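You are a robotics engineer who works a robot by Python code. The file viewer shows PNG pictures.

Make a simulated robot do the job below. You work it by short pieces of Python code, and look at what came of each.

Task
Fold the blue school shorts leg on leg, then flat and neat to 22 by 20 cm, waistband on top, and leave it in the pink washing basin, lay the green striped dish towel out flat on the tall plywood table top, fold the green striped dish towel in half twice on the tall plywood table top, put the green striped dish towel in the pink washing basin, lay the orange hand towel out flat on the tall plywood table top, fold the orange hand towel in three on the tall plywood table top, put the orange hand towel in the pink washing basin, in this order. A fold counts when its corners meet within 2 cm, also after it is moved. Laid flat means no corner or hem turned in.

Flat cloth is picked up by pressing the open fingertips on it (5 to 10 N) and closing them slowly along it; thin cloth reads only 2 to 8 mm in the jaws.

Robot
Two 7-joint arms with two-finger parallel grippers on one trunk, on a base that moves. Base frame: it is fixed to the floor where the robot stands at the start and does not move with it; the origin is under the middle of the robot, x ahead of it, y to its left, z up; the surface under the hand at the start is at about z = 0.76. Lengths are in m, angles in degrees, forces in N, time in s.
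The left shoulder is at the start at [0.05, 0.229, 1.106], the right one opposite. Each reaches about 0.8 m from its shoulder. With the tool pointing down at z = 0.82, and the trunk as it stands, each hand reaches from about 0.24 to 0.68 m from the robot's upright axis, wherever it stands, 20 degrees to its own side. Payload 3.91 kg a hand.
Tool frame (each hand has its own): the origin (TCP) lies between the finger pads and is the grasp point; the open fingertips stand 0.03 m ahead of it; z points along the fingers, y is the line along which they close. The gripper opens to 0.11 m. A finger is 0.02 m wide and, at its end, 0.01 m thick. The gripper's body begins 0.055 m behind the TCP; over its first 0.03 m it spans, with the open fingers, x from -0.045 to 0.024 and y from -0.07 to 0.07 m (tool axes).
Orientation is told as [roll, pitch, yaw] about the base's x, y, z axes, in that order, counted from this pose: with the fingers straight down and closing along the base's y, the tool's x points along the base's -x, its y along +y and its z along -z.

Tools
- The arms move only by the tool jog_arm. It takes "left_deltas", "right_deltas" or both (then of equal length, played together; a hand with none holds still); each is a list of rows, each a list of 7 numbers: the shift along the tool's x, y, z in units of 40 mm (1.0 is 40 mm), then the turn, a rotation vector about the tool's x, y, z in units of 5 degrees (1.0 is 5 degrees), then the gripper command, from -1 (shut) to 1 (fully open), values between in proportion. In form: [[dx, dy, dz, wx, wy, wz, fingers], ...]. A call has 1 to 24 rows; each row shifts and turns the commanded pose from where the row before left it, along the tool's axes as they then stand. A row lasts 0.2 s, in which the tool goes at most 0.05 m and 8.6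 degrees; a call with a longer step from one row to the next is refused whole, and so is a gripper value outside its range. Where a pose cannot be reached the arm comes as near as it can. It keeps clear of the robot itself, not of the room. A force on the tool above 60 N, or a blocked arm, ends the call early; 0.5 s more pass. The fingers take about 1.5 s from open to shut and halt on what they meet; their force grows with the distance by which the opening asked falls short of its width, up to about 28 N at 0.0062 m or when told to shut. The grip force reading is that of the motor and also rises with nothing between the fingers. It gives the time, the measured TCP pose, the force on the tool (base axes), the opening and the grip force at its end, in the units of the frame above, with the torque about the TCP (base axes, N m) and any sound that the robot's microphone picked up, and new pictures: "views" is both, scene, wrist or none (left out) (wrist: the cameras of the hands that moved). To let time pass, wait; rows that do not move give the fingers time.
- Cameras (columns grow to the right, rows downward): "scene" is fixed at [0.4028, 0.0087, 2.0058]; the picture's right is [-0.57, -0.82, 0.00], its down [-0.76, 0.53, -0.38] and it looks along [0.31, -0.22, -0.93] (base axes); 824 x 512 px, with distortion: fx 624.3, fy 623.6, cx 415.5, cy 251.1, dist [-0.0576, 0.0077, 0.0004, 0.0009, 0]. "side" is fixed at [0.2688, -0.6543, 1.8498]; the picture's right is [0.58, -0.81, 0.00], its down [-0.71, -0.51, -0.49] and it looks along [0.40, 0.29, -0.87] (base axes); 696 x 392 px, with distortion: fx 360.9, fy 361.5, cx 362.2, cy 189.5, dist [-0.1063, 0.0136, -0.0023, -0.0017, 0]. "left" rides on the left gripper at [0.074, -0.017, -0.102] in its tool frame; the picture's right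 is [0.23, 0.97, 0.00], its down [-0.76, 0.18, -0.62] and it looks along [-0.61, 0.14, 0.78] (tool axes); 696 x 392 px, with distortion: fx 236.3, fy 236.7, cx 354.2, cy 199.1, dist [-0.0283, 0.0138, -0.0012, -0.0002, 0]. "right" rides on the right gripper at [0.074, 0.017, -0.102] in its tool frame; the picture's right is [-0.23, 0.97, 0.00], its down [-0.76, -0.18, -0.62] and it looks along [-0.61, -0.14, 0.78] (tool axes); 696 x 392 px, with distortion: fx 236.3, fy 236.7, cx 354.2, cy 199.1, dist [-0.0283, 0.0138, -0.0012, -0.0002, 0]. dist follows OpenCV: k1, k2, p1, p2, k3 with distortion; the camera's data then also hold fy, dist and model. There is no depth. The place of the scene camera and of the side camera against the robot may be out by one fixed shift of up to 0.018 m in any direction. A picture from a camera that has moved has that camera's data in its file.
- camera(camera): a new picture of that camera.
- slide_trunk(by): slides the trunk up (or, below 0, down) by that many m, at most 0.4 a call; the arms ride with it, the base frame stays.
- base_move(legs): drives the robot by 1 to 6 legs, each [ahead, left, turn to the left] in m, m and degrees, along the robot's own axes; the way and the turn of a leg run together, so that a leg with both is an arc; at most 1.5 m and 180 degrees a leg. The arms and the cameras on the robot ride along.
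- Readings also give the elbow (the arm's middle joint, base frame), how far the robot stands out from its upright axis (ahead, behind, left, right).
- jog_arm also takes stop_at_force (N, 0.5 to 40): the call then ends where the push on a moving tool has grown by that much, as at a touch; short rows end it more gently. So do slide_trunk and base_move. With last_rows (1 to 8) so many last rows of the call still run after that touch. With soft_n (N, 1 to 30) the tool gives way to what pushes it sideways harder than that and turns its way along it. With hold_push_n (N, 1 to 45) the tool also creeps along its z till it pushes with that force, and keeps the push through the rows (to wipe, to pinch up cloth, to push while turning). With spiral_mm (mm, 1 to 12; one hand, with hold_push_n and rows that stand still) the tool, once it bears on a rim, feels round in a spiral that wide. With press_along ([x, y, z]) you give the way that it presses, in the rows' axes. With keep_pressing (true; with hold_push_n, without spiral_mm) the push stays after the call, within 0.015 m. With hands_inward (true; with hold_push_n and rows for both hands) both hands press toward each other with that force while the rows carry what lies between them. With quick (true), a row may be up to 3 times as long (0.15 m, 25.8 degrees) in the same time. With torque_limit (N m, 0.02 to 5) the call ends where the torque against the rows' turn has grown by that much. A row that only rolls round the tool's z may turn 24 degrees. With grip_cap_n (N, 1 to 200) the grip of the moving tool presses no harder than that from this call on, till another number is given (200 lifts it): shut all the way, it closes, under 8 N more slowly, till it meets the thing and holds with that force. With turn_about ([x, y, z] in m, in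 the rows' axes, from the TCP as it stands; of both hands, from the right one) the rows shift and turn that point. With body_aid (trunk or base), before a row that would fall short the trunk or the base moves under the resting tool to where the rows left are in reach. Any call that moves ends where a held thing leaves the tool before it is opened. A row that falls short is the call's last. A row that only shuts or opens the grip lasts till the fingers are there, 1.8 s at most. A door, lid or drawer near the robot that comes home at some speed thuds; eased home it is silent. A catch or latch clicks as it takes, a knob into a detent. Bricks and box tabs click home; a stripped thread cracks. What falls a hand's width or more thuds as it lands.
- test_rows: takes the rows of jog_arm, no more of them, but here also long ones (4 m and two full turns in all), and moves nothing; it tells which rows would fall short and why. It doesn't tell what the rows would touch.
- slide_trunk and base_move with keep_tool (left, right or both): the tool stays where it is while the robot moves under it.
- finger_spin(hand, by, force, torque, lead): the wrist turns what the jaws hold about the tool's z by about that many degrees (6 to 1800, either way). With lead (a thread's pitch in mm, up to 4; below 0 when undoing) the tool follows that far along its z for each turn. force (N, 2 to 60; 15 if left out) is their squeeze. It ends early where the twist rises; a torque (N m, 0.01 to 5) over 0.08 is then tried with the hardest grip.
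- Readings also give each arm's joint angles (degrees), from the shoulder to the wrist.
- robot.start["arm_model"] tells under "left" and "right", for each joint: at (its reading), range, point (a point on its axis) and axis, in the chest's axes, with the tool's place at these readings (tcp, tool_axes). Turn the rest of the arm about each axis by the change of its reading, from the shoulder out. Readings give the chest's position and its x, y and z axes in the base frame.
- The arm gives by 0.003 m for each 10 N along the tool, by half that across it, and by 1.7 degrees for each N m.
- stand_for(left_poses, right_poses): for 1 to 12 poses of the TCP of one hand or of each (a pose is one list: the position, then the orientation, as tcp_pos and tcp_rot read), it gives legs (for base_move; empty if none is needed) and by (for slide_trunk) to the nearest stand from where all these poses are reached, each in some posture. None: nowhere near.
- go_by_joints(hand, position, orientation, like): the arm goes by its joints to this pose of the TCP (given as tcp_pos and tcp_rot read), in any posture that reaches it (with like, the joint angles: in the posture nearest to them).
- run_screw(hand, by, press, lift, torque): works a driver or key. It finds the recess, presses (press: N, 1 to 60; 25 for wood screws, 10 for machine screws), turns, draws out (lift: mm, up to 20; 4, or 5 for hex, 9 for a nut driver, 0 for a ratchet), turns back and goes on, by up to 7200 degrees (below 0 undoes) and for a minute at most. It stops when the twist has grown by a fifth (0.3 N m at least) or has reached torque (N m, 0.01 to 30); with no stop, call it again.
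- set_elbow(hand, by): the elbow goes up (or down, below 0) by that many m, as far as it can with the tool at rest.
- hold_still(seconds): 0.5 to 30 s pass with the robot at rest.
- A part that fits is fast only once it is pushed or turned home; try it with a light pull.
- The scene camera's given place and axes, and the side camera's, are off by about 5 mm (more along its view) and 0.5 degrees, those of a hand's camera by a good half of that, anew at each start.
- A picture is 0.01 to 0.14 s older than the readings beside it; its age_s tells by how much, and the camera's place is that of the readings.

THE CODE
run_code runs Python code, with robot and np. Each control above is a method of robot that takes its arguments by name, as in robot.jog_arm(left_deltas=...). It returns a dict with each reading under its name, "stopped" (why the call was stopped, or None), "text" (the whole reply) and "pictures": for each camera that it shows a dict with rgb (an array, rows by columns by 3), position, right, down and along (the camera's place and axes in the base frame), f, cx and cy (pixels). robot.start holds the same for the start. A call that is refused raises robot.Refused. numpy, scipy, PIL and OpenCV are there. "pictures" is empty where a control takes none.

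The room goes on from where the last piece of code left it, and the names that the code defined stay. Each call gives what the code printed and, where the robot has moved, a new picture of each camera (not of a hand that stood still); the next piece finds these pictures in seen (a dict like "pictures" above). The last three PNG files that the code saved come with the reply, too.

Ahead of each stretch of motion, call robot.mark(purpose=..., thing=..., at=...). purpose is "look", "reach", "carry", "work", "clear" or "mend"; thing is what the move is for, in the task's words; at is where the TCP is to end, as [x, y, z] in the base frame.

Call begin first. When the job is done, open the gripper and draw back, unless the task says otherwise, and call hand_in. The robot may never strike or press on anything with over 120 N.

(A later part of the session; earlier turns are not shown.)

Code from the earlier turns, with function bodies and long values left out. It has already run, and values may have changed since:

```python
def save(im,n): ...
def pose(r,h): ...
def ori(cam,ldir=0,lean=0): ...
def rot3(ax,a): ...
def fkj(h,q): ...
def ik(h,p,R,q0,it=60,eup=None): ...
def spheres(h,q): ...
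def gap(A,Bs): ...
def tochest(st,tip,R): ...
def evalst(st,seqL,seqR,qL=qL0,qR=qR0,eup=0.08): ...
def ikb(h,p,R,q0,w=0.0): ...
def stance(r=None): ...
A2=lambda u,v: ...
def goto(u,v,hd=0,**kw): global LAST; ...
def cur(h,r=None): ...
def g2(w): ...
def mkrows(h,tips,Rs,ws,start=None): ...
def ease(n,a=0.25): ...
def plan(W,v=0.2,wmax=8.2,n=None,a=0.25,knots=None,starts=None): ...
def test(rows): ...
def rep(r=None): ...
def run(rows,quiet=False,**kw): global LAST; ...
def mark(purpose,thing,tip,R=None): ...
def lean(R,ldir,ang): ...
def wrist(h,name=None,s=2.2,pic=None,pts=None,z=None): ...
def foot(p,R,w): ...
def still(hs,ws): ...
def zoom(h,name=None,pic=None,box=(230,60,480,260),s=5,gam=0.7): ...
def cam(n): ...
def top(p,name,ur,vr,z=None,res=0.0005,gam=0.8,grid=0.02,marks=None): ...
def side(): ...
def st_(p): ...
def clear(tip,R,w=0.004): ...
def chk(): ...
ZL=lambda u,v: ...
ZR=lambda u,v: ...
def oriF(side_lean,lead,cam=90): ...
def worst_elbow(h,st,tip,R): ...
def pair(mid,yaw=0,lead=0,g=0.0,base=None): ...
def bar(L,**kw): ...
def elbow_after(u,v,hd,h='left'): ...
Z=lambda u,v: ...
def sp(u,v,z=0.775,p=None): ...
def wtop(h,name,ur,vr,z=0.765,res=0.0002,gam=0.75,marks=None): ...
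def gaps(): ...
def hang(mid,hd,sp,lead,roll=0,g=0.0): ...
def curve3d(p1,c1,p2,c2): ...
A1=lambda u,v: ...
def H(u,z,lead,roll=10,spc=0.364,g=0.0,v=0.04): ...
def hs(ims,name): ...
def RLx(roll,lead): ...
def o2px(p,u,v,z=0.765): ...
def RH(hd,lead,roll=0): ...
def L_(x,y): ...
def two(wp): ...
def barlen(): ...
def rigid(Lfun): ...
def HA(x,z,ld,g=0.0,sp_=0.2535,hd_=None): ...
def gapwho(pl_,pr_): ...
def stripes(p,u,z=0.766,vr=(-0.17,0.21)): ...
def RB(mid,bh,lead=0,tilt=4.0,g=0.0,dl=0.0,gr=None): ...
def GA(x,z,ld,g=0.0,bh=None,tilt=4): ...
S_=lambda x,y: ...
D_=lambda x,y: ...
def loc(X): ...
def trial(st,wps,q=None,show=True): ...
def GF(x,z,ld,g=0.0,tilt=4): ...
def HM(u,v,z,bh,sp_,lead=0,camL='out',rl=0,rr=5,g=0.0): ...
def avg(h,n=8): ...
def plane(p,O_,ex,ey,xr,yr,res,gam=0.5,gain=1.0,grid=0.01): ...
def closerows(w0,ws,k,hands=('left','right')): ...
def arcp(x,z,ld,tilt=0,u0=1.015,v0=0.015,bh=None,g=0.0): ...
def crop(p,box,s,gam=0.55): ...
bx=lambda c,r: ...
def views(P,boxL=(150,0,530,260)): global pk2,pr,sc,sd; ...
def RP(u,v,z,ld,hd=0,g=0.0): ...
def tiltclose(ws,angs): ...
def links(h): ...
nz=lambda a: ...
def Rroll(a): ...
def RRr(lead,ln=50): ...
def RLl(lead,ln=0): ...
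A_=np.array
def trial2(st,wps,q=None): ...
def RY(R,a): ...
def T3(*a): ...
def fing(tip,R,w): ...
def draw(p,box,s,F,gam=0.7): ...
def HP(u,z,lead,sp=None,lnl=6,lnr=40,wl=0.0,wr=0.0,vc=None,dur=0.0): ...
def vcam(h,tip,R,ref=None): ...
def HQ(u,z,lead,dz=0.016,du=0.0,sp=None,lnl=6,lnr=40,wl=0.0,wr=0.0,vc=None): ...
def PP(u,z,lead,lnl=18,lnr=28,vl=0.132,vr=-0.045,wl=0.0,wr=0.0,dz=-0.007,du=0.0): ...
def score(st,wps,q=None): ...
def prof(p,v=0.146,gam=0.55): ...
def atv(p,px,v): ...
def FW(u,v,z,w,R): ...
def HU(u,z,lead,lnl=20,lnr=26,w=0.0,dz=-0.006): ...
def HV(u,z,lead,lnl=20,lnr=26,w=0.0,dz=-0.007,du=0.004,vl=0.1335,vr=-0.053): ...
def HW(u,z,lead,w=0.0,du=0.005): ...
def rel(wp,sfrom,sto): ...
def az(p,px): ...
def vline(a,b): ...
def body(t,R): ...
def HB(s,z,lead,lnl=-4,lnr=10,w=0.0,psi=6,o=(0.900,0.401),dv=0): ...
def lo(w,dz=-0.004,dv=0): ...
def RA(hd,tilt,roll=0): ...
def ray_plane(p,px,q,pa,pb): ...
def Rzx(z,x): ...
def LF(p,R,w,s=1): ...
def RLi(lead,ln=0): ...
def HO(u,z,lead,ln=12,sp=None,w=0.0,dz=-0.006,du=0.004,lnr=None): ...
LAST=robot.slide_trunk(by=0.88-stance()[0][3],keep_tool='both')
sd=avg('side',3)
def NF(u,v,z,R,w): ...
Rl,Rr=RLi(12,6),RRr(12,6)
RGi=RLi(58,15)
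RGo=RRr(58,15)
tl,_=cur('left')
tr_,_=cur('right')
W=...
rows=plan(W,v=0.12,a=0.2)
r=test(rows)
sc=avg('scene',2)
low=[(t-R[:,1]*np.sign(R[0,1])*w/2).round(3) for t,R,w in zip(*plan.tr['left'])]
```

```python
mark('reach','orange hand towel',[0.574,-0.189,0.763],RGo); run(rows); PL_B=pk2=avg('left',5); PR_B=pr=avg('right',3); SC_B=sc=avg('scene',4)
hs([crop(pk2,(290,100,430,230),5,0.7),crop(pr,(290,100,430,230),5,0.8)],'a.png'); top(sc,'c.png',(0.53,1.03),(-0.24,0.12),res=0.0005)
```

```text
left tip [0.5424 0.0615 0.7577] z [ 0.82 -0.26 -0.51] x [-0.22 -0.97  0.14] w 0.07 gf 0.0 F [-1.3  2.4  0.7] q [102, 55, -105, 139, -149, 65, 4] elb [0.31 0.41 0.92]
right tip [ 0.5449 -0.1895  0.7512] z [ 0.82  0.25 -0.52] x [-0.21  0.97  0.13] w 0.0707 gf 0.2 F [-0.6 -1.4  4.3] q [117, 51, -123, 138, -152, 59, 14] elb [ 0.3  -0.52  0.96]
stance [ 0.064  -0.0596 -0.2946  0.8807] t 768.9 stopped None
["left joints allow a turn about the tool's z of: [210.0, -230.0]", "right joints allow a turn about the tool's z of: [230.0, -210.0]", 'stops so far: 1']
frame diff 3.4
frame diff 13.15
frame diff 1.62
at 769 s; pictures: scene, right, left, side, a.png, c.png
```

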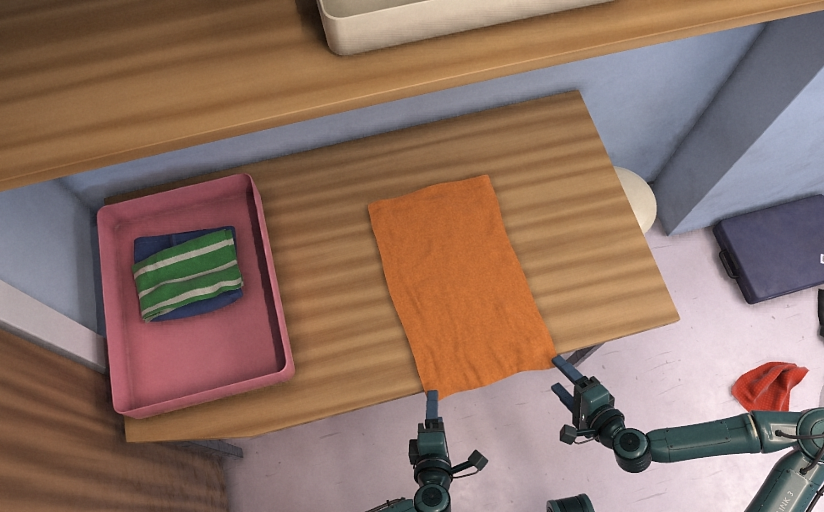

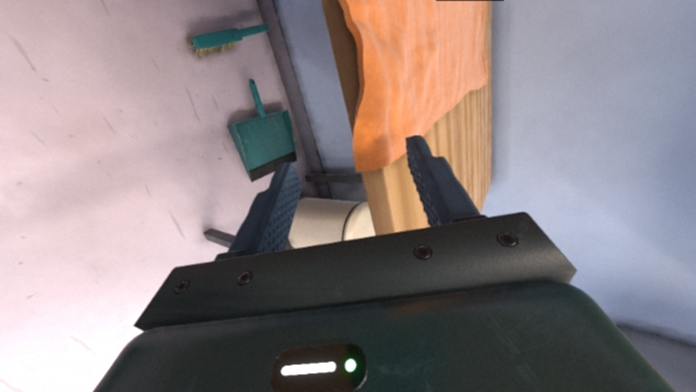

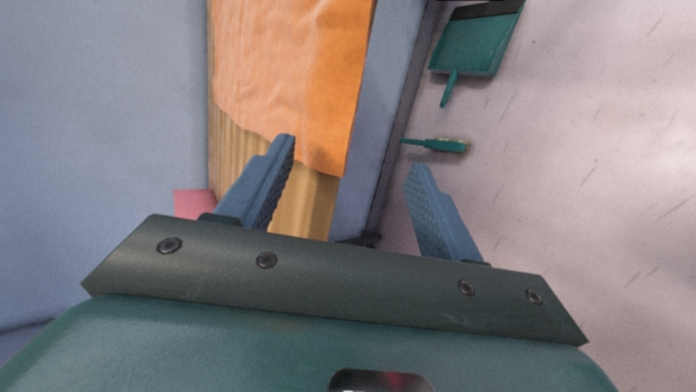

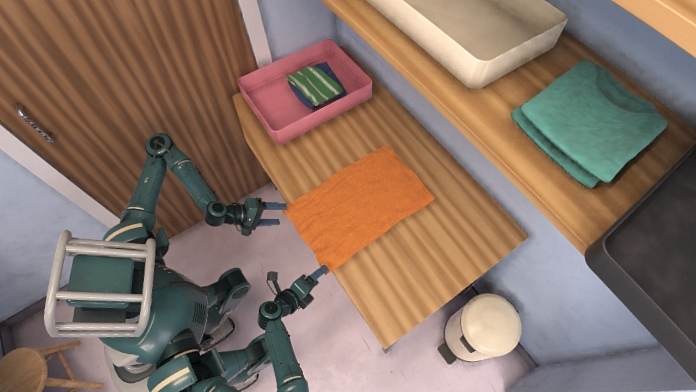

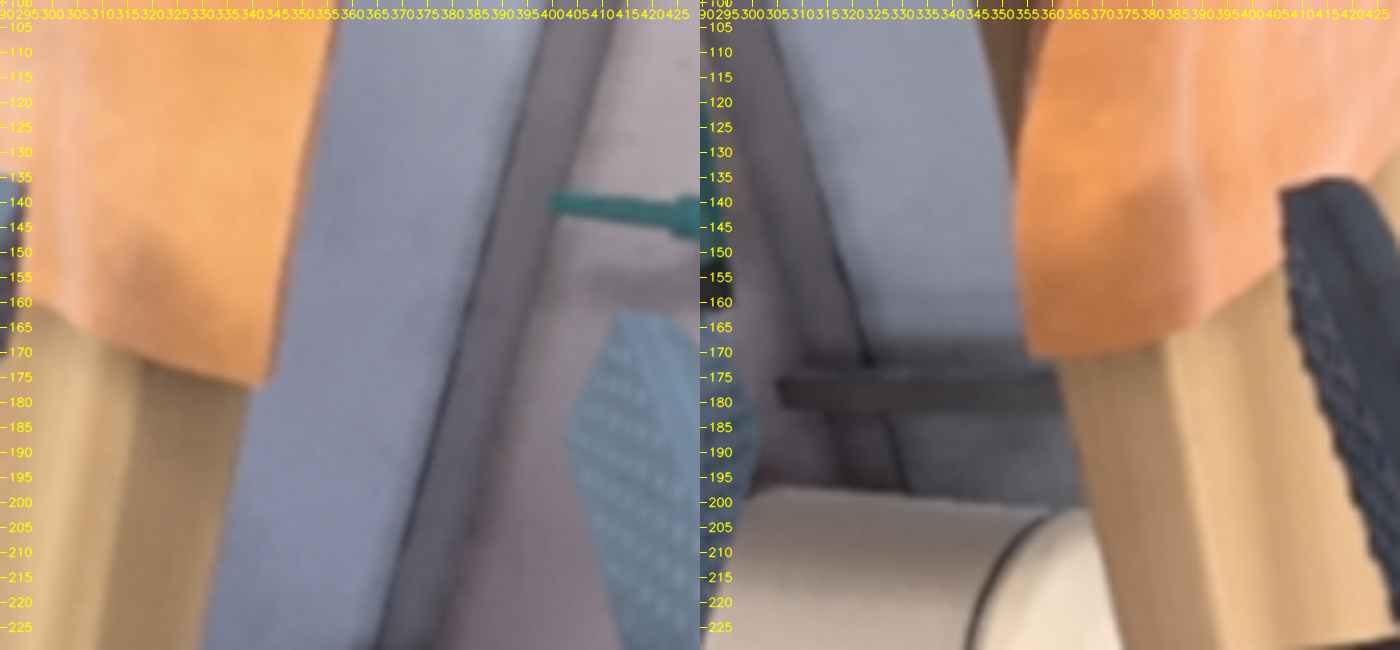

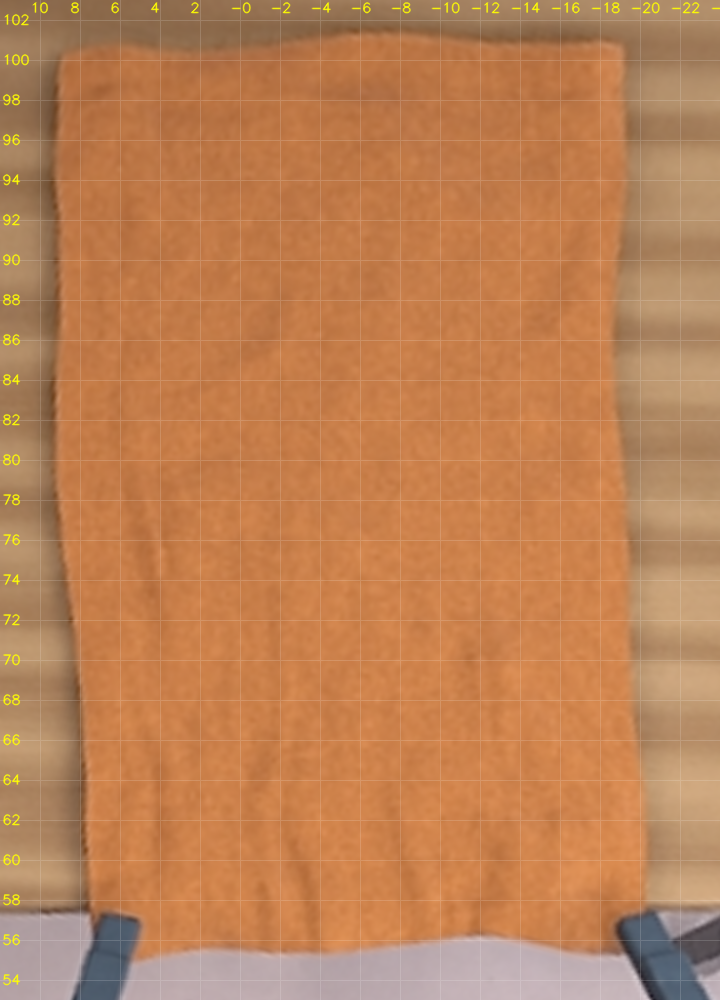

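```python
print(atv(PL_B,(343,177),0.074),atv(PR_B,(355.5,171),-0.203))
WL=[FW(0.565,0.058,0.730,0.066,RGi),FW(0.5685,0.058,0.742,0.056,RGi),FW(0.567,0.058,0.754,0.042,RGi),FW(0.568,0.058,0.767,0.018,RGi)]
WR=[FW(0.568,-0.186,0.724,0.066,RGo),FW(0.571,-0.186,0.736,0.056,RGo),FW(0.571,-0.186,0.747,0.042,RGo),FW(0.5715,-0.186,0.760,0.018,RGo)]
rows=plan({'left':WL,'right':WR},v=0.04,a=0.15); r=test(rows)
if 'every row' in r['text']:
    r=run(rows,stop_at_force=7); pk2=avg('left',3); pr=avg('right',2)
    hs([crop(pk2,(290,100,420,220),6,0.7),crop(pr,(290,100,420,220),6,0.8)],'a.png')
```

```text
[0.5497 0.074  0.7591] [ 0.5656 -0.203   0.7354]
13 rows: every row is in reach
left tip [0.5731 0.0579 0.7751] z [ 0.82 -0.26 -0.51] x [-0.22 -0.97  0.14] w 0.018 gf 0.0 F [-1.4  2.8  0.6] q [103, 53, -103, 132, -144, 62, 0] elb [0.32 0.4  0.92]
right tip [ 0.5762 -0.1859  0.7674] z [ 0.82  0.26 -0.51] x [-0.22  0.96  0.14] w 0.0184 gf 0.0 F [-0.4 -1.2  4.3] q [119, 49, -122, 132, -147, 53, 10] elb [ 0.3  -0.51  0.97]
stance [ 0.064  -0.0596 -0.2946  0.8803] t 772.4 stopped None
["left joints allow a turn about the tool's z of: [210.0, -230.0]", "right joints allow a turn about the tool's z of: [240.0, -210.0]", 'stops so far: 1']
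frame diff 11.92
frame diff 2.67
at 772 s; pictures: scene, right, left, side, a.png
```

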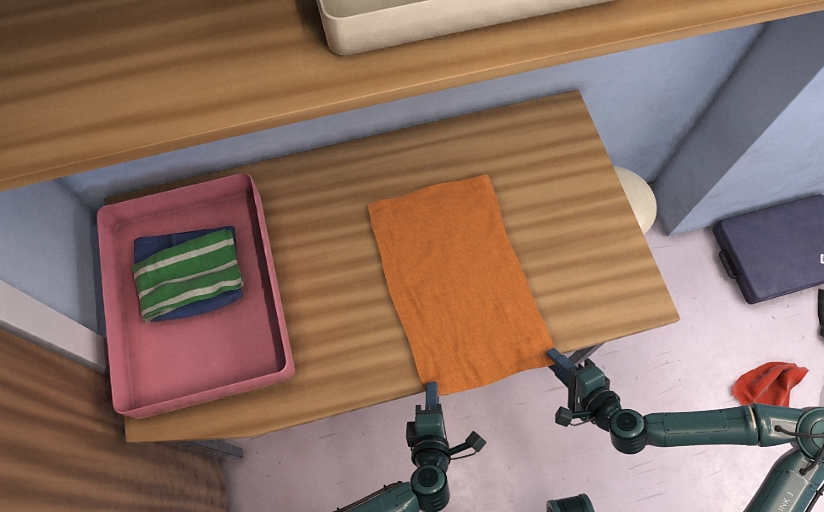

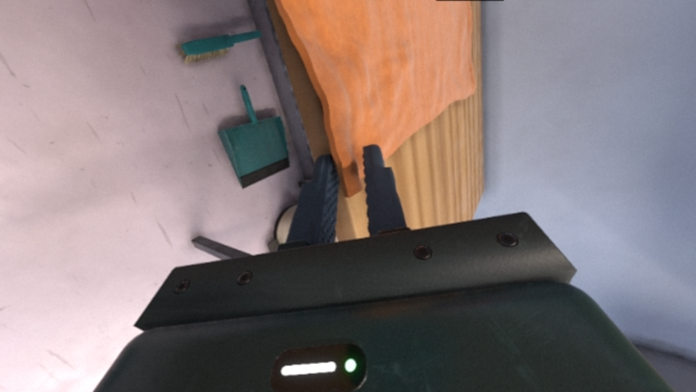

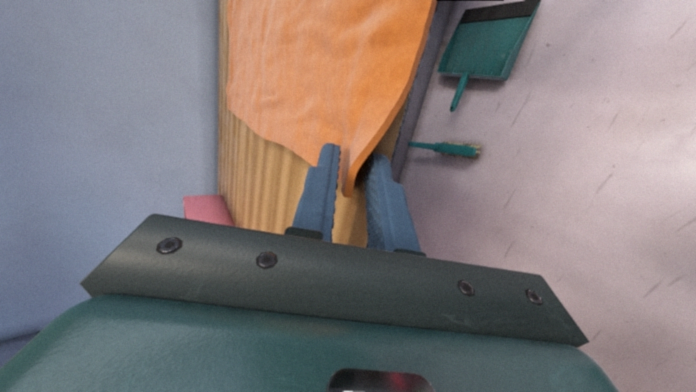

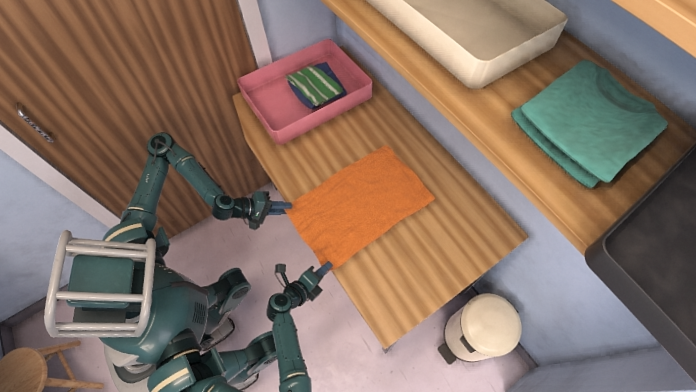

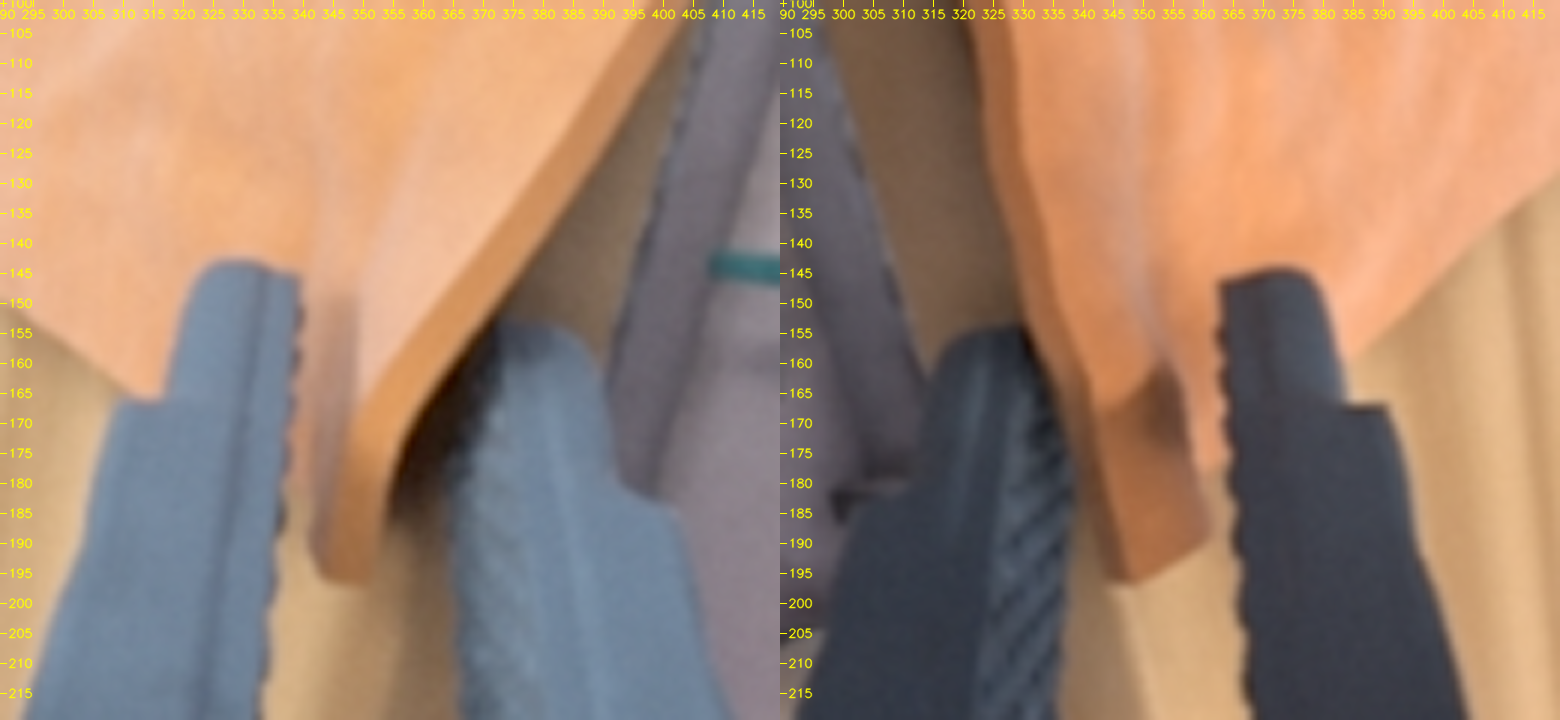

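```python
rows=plan({'left':[FW(0.569,0.058,0.769,0.010,RGi),FW(0.570,0.058,0.770,0.0,RGi)],'right':[FW(0.573,-0.186,0.762,0.010,RGo),FW(0.574,-0.186,0.763,0.0,RGo)]},n=2,a=0)
for h in rows: rows[h][0][6]=g2(0.011); rows[h][1][6]=-1
run(rows,quiet=True); run(still(['left','right'],[0.0,0.0]),quiet=True); print([(LAST[h+'_width'],LAST[h+'_finger_force']) for h in('left','right')])
PG=(avg('left',3),avg('right',2))
hs([crop(PG[0],(300,110,410,210),6,0.7),crop(PG[1],(300,110,410,210),6,0.8)],'a.png')
VC=-0.064; SP=0.244
def HF(u,z,lead,dv=0,w=0.0,ln=15):
    p=HO(u,z,lead,ln=ln,w=w,dz=-0.007,du=0.005); return tuple((t+[0,dv,0],R,w_) for t,R,w_ in p)
trial2([0.215,-0.056,0,0.88],[HF(0.755,0.84,30,0.008),HF(0.79,0.815,8,0.014),HF(0.807,0.781,-8,0.016),HF(0.85,0.785,8,0.016)])
rows=plan(two([HF(0.579,0.80,50),HF(0.607,0.84,32,0.003)]),v=0.09,a=0.3); r=test(rows)
if 'every row' in r['text'] and min(LAST['left_width'],LAST['right_width'])>0.002:
    mark('work','orange hand towel',HF(0.807,0.781,-8,0.016)[1][0],RRr(-8,15)); run(rows,quiet=True); goto(0.215,-0.052,0); rep()
    sc=avg('scene',2); top(sc,'c.png',(0.55,1.03),(-0.24,0.14),res=0.0006)
```

```text
[(0.0027, 27.7), (0.0027, 28.1)]
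frame diff 14.77
frame diff 15.77
[ 0.76 -0.06  0.84] err 0.0 0.0 [107  43 -85 103 -92  75 -32] [116  43 -99 102 -87  66 -32] gap 0.109 [array([0.49, 0.37, 0.95]), array([ 0.48, -0.48,  0.98])]
[ 0.79 -0.05  0.81] err 0.0 0.0 [103  30 -84  72 -78  89 -47] [108  28 -95  70 -70  83 -49] gap 0.109 [array([0.54, 0.31, 0.94]), array([ 0.53, -0.41,  0.97])]
[ 0.81 -0.05  0.78] err 0.0 0.0 [ 99  16 -84  42 -73 102 -59] [102  13 -95  39 -64  98 -61] gap 0.109 [array([0.56, 0.24, 0.93]), array([ 0.57, -0.34,  0.94])]
[ 0.85 -0.05  0.78] err 0.0 0.0 [ 99  20 -84  50 -80  88 -60] [103  18 -95  48 -71  83 -61] gap 0.109 [array([0.56, 0.26, 0.93]), array([ 0.56, -0.36,  0.95])]
6 rows: every row is in reach
base [0.151 0.008] 0.3 -> [ 0.2163 -0.0513  0.1386  0.8801] None
left tip [0.7585 0.0722 0.84  ] z [ 0.51 -0.25 -0.82] x [-0.13 -0.97  0.22] w 0.0027 gf 27.7 F [-0.8  1.5 -0.2] q [116, 43, -97, 104, -90, 67, -31] elb [0.48 0.38 0.98]
right tip [ 0.7653 -0.1705  0.8332] z [ 0.51  0.27 -0.82] x [-0.15  0.96  0.22] w 0.0027 gf 28.7 F [ 0.  -0.4  2.4] q [130, 40, -117, 103, -80, 54, -33] elb [ 0.47 -0.46  1.03]
stance [ 0.2163 -0.0513  0.1386  0.8801] t 777.1 stopped None
['stops so far: 1']
frame diff 1.84
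at 778 s; pictures: scene, right, left, side, a.png, c.png
```

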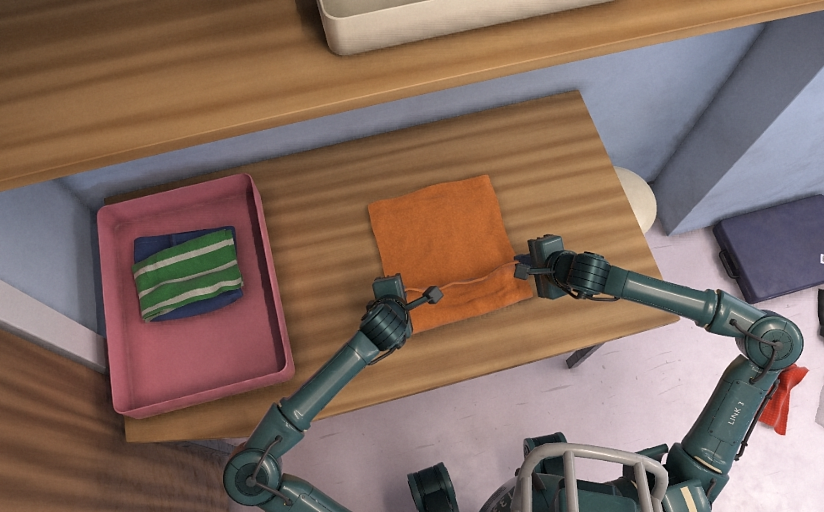

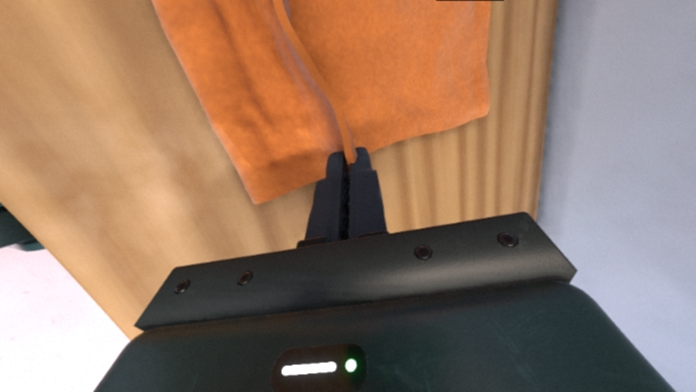

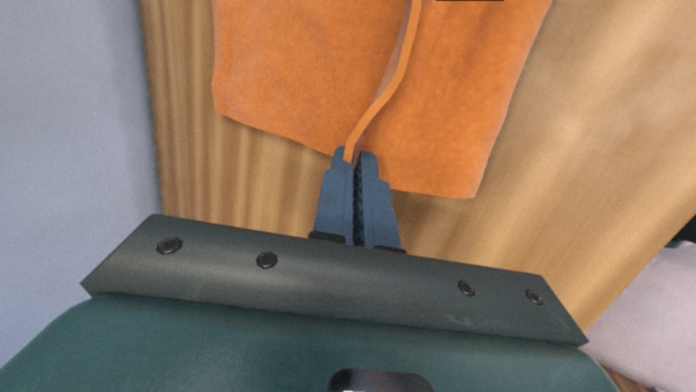

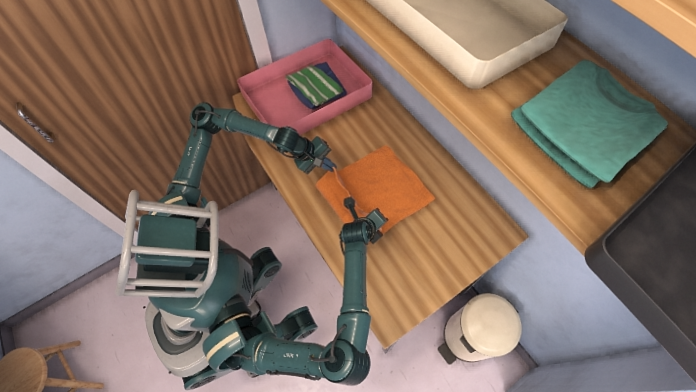

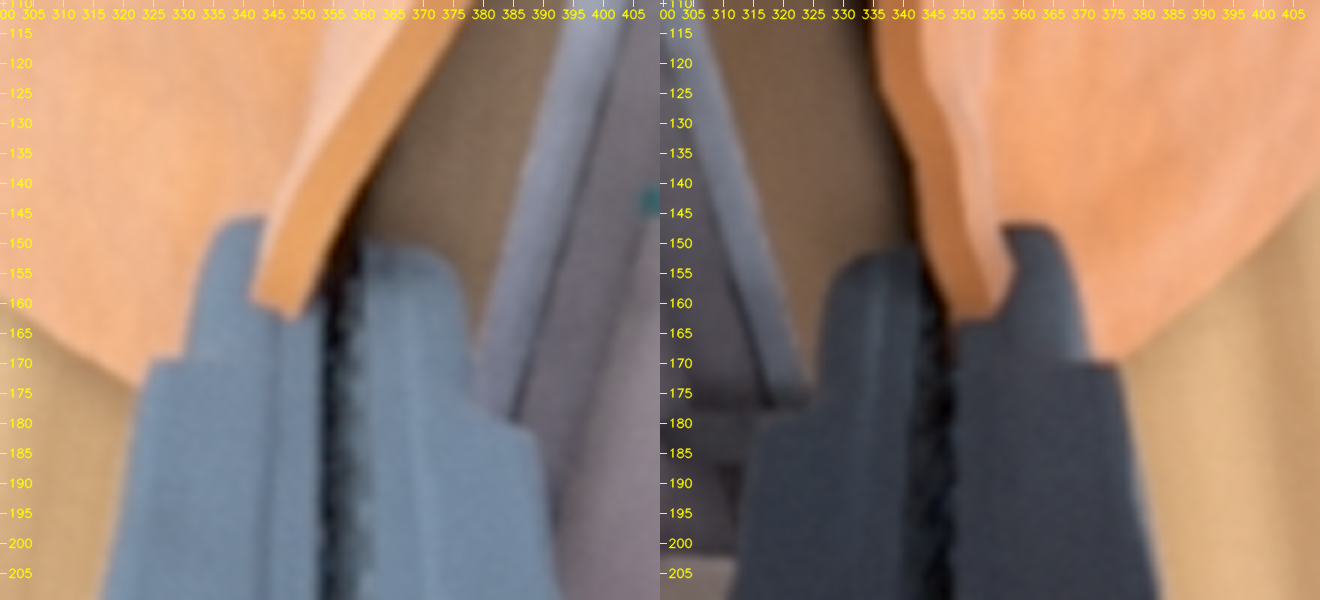

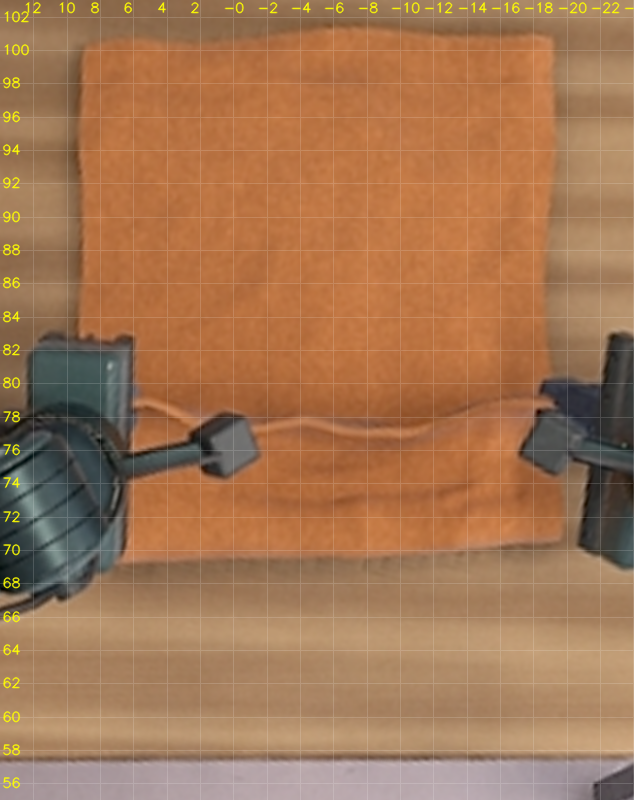

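```python
rows=plan(two([HF(0.787,0.818,12,0.015),HF(0.808,0.782,-6,0.016)]),v=0.07,a=0.3); chk(); r=test(rows)
if 'every row' in r['text']:
    run(rows,stop_at_force=6); sc=avg('scene',3); top(sc,'c.png',(0.66,1.03),(-0.24,0.14),res=0.0004)
```

```text
left body over table 0.085 to basin 0.151 top 1.082
right body over table 0.078 to basin 0.429 top 1.075
8 rows: every row is in reach
left tip [0.808  0.0737 0.7825] z [-0.1  -0.26 -0.96] x [ 0.03 -0.97  0.26] w 0.0027 gf 27.6 F [-0.2  0.  -0.3] q [103, 18, -95, 47, -64, 95, -59] elb [0.56 0.26 0.95]
right tip [ 0.8124 -0.1711  0.7746] z [-0.1   0.26 -0.96] x [0.03 0.97 0.26] w 0.0027 gf 27.9 F [0.6 0.4 0.4] q [108, 16, -110, 45, -51, 90, -62] elb [ 0.56 -0.35  0.97]
stance [ 0.2167 -0.0513  0.1386  0.8801] t 782.7 stopped None
["left joints allow a turn about the tool's z of: [110.0, -240.0]", "right joints allow a turn about the tool's z of: [240.0, -110.0]", 'stops so far: 1']
frame diff 1.63
at 783 s; pictures: scene, right, left, side, c.png
```

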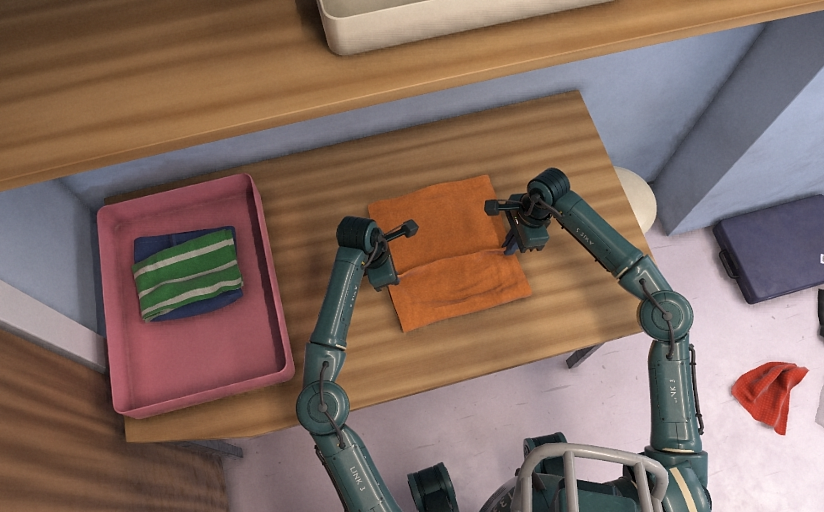

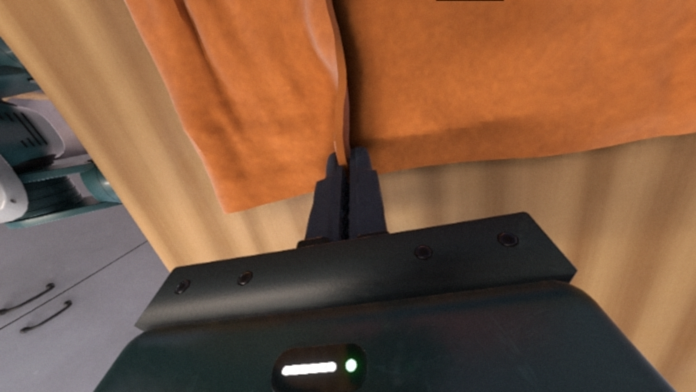

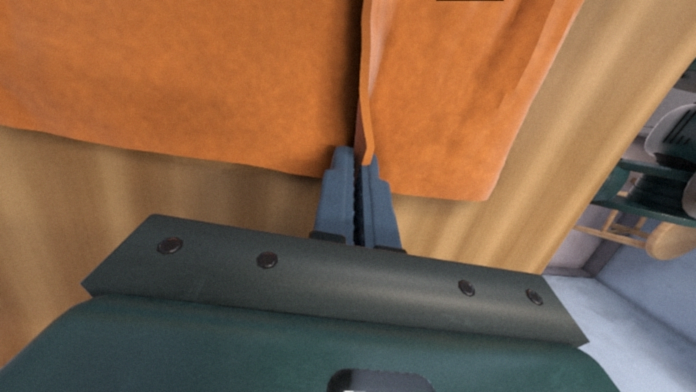

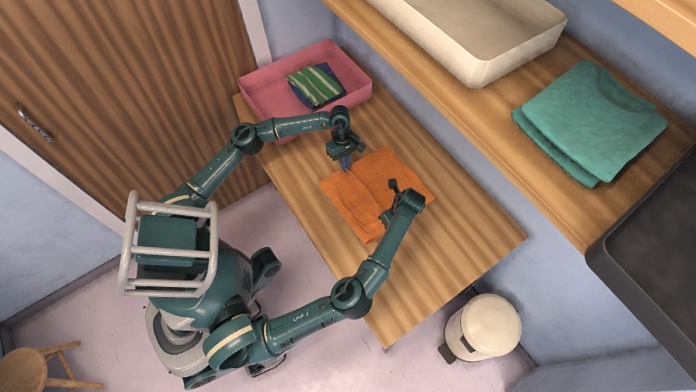

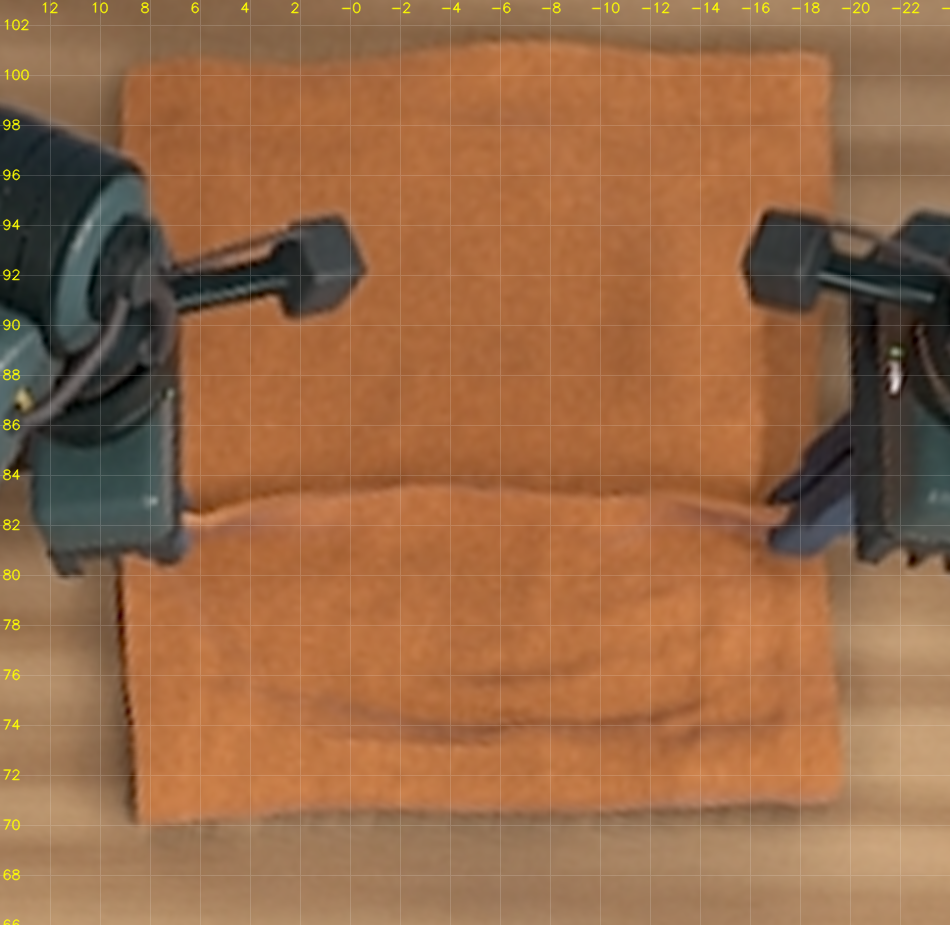

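```python
WPS=[HF(0.810,0.783,-5,0.016,0.016),HF(0.829,0.783,2,0.016,0.026),HF(0.851,0.791,10,0.016,0.036),HF(0.846,0.825,18,0.016,0.05)]
W=two(WPS); W['left'].append((A_([0.79,0.16,0.90]),RLi(18,18),0.06)); W['right'].append((A_([0.815,-0.14,0.85]),lean(lean(ori(135),180,12),-90,10),0.08))
rows=plan(W,v=0.1,a=0.1,knots=[0,0.15,0.33,0.5,0.66,1],n=18); gaps(); r=test(rows)
if 'every row' in r['text']:
    mark('clear','orange hand towel',W['right'][-1][0],W['right'][-1][1]); run(rows); sc=avg('scene',4); top(sc,'c.png',(0.66,1.03),(-0.24,0.14),res=0.0004)
    pk2=avg('left',3); pr=avg('right',2)
```

```text
gap min 0.109 ik err 0.0 end q [116.  42. -92.  74. -70.  86. -58.] [ 119.   18. -107.   62.  -63.   81.  -93.]
18 rows: every row is in reach
left tip [0.7908 0.1605 0.9001] z [ 0.29 -0.31 -0.91] x [-0.09 -0.95  0.3 ] w 0.0609 gf 0.1 F [-0.6  1.2 -0.3] q [117, 42, -92, 74, -69, 86, -58] elb [0.49 0.37 0.99]
right tip [ 0.8154 -0.1397  0.8497] z [ 0.21  0.17 -0.96] x [-0.69  0.72 -0.02] w 0.0809 gf 0.0 F [-0.1  0.3  0.3] q [119, 18, -109, 62, -62, 80, -93] elb [ 0.53 -0.36  1.02]
stance [ 0.217  -0.0512  0.1386  0.8797] t 787.0 stopped None
["left joints allow a turn about the tool's z of: [110.0, -240.0]", "right joints allow a turn about the tool's z of: [280.0, -80.0]", 'stops so far: 1']
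frame diff 1.62
frame diff 2.43
frame diff 17.65
at 787 s; pictures: scene, right, left, side, c.png
```

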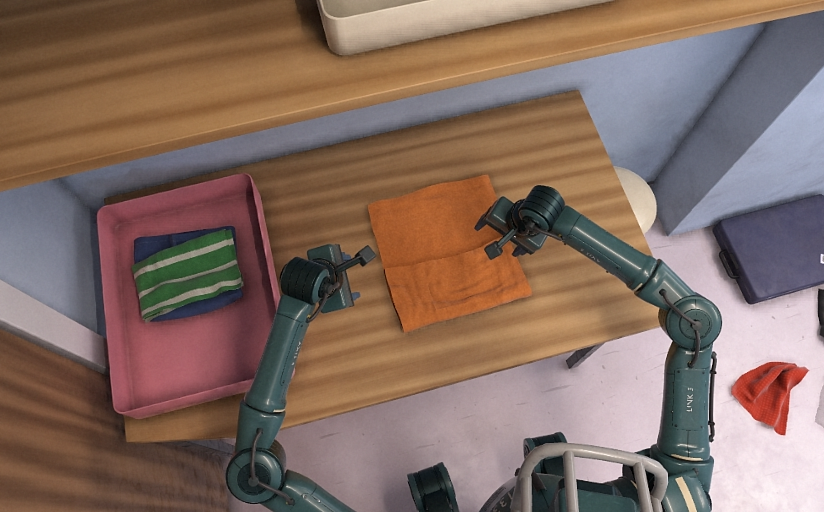

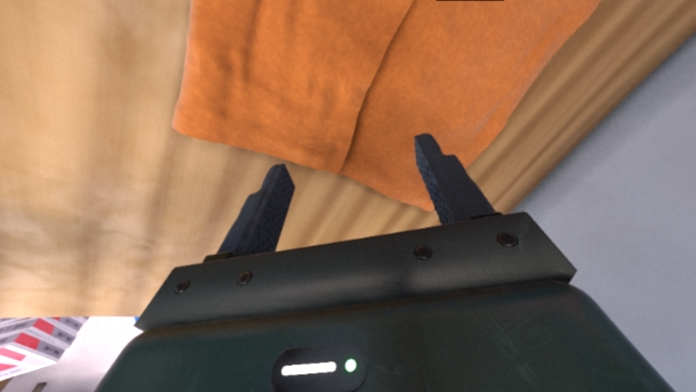

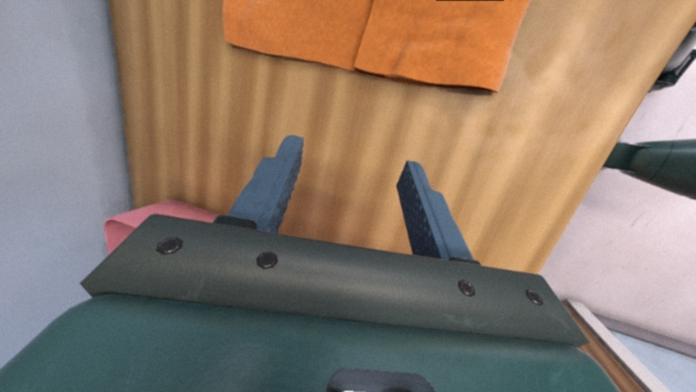

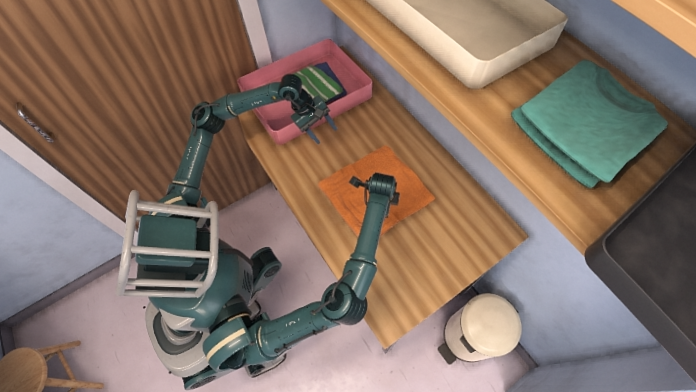

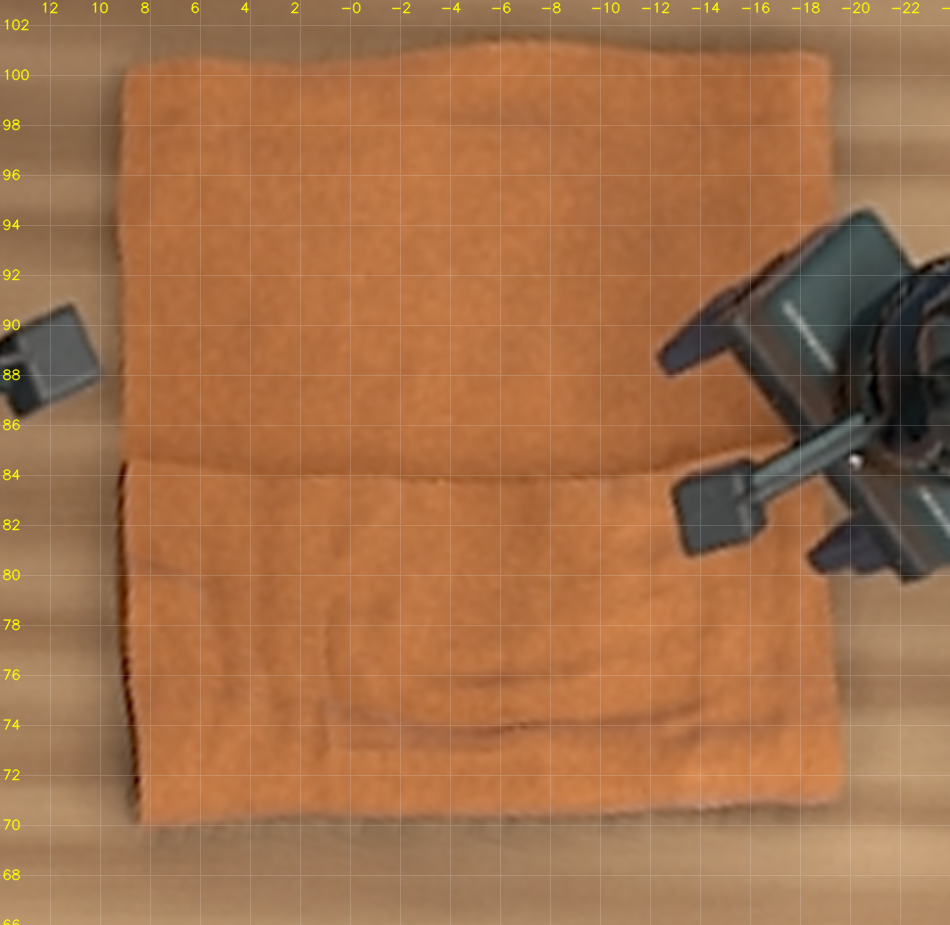

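```python
W={'right':[(A_([0.815,-0.08,0.815]),lean(lean(ori(168),180,3),-90,3),0.10),(A_([0.815,-0.052,0.777]),ori(180),0.104)]}
rows=plan(W,v=0.12,a=0.3); gaps(); r=test(rows)
if 'every row' in r['text']:
    mark('reach','orange hand towel',[0.815,-0.052,0.763],ori(180)); run(rows,quiet=True)
    rows=plan({'right':[(A_([0.815,-0.052,0.757]),ori(180),0.104)]},v=0.03,a=0); run(rows,stop_at_force=3,quiet=True)
    t,R=cur('right'); print(t)
    N=16; s=np.r_[0,0,0,ease(N,0.25)]; tips=[A_([0.815,-0.052,t[2]]) for x in s]; Rs=[ori(180-90*x) for x in s]
    rows={'right':mkrows('right',A_(tips),A_(Rs),[0.104]*len(s))}; r=robot.test_rows(right_deltas=rows['right']); print(r['text'])
    if 'every row' in r['text']:
        mark('work','orange hand towel',[0.74,-0.052,t[2]],ori(0)); run(rows,hold_push_n=6,keep_pressing=True)
        top(cam('scene'),'a.png',(0.58,1.05),(-0.30,0.18),res=0.0006)
```

```text
gap min 0.126 ik err 0.0 end q [117.  42. -92.  74. -69.  86. -58.] [ 106.  -11. -109.   25.  -64.   96. -146.]
8 rows: every row is in reach
[ 0.8153 -0.0515  0.7645]
every row is in reach
left tip [0.7906 0.1605 0.9005] z [ 0.29 -0.31 -0.9 ] x [-0.09 -0.95  0.3 ] w 0.0609 gf 0.1 F [-0.6  1.5 -0.5] q [117, 42, -92, 74, -69, 86, -58] elb [0.49 0.37 0.99]
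right tip [ 0.8143 -0.0528  0.7626] z [-0. -0. -1.] x [-0.01  1.   -0.  ] w 0.103 gf 0.0 F [-0.   0.1  5.9] q [106, -10, -110, 27, -63, 94, -55] elb [ 0.56 -0.21  0.95]
stance [ 0.2166 -0.0511  0.1386  0.8797] t 794.7 stopped None
["right joints allow a turn about the tool's z of: [230.0, -120.0]", 'stops so far: 1']
at 795 s; pictures: scene, right, side, a.png
```

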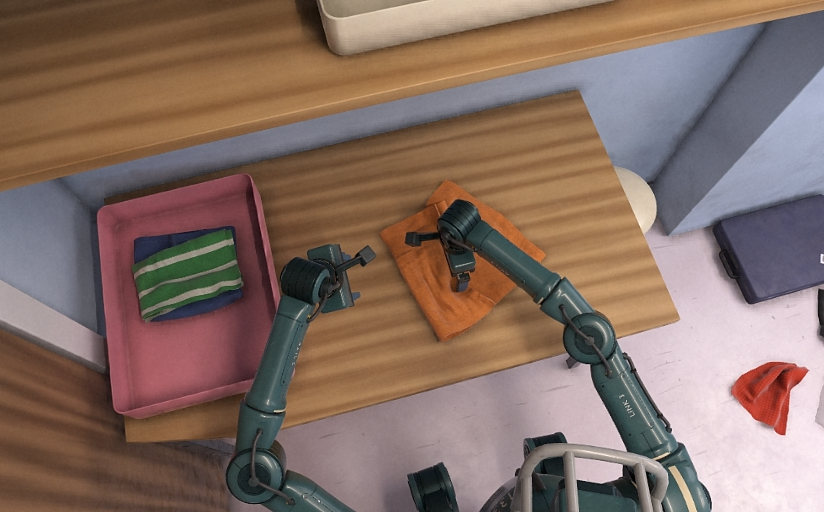

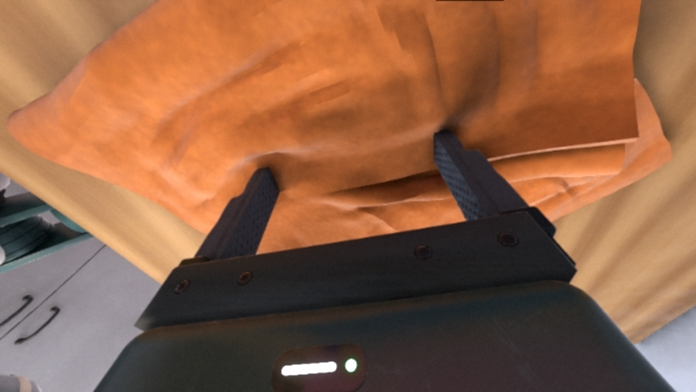

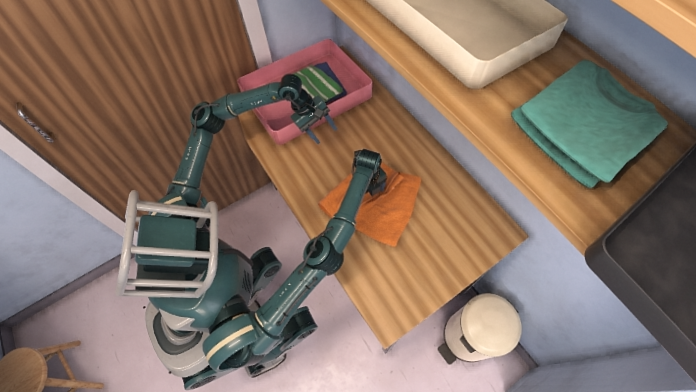

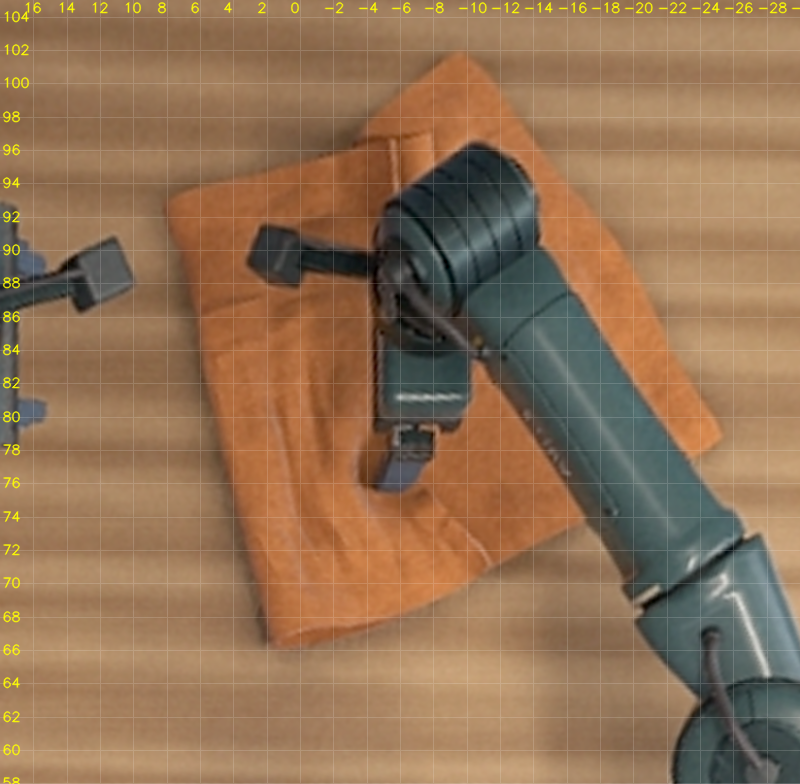

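```python
pr=avg('right',3); sc=avg('scene',4); sd=avg('side',4); pk2=avg('left',3)
save(crop(pr,(420,40,696,230),5,0.9),'a.png'); save(crop(sd,(310,155,435,255),9,0.9),'b.png'); save(crop(sc,(375,172,550,347),6,0.9),'c.png')
```

```text
frame diff 8.82
frame diff 1.63
frame diff 0.81
frame diff 7.3
at 795 s; pictures: a.png, b.png, c.png
```

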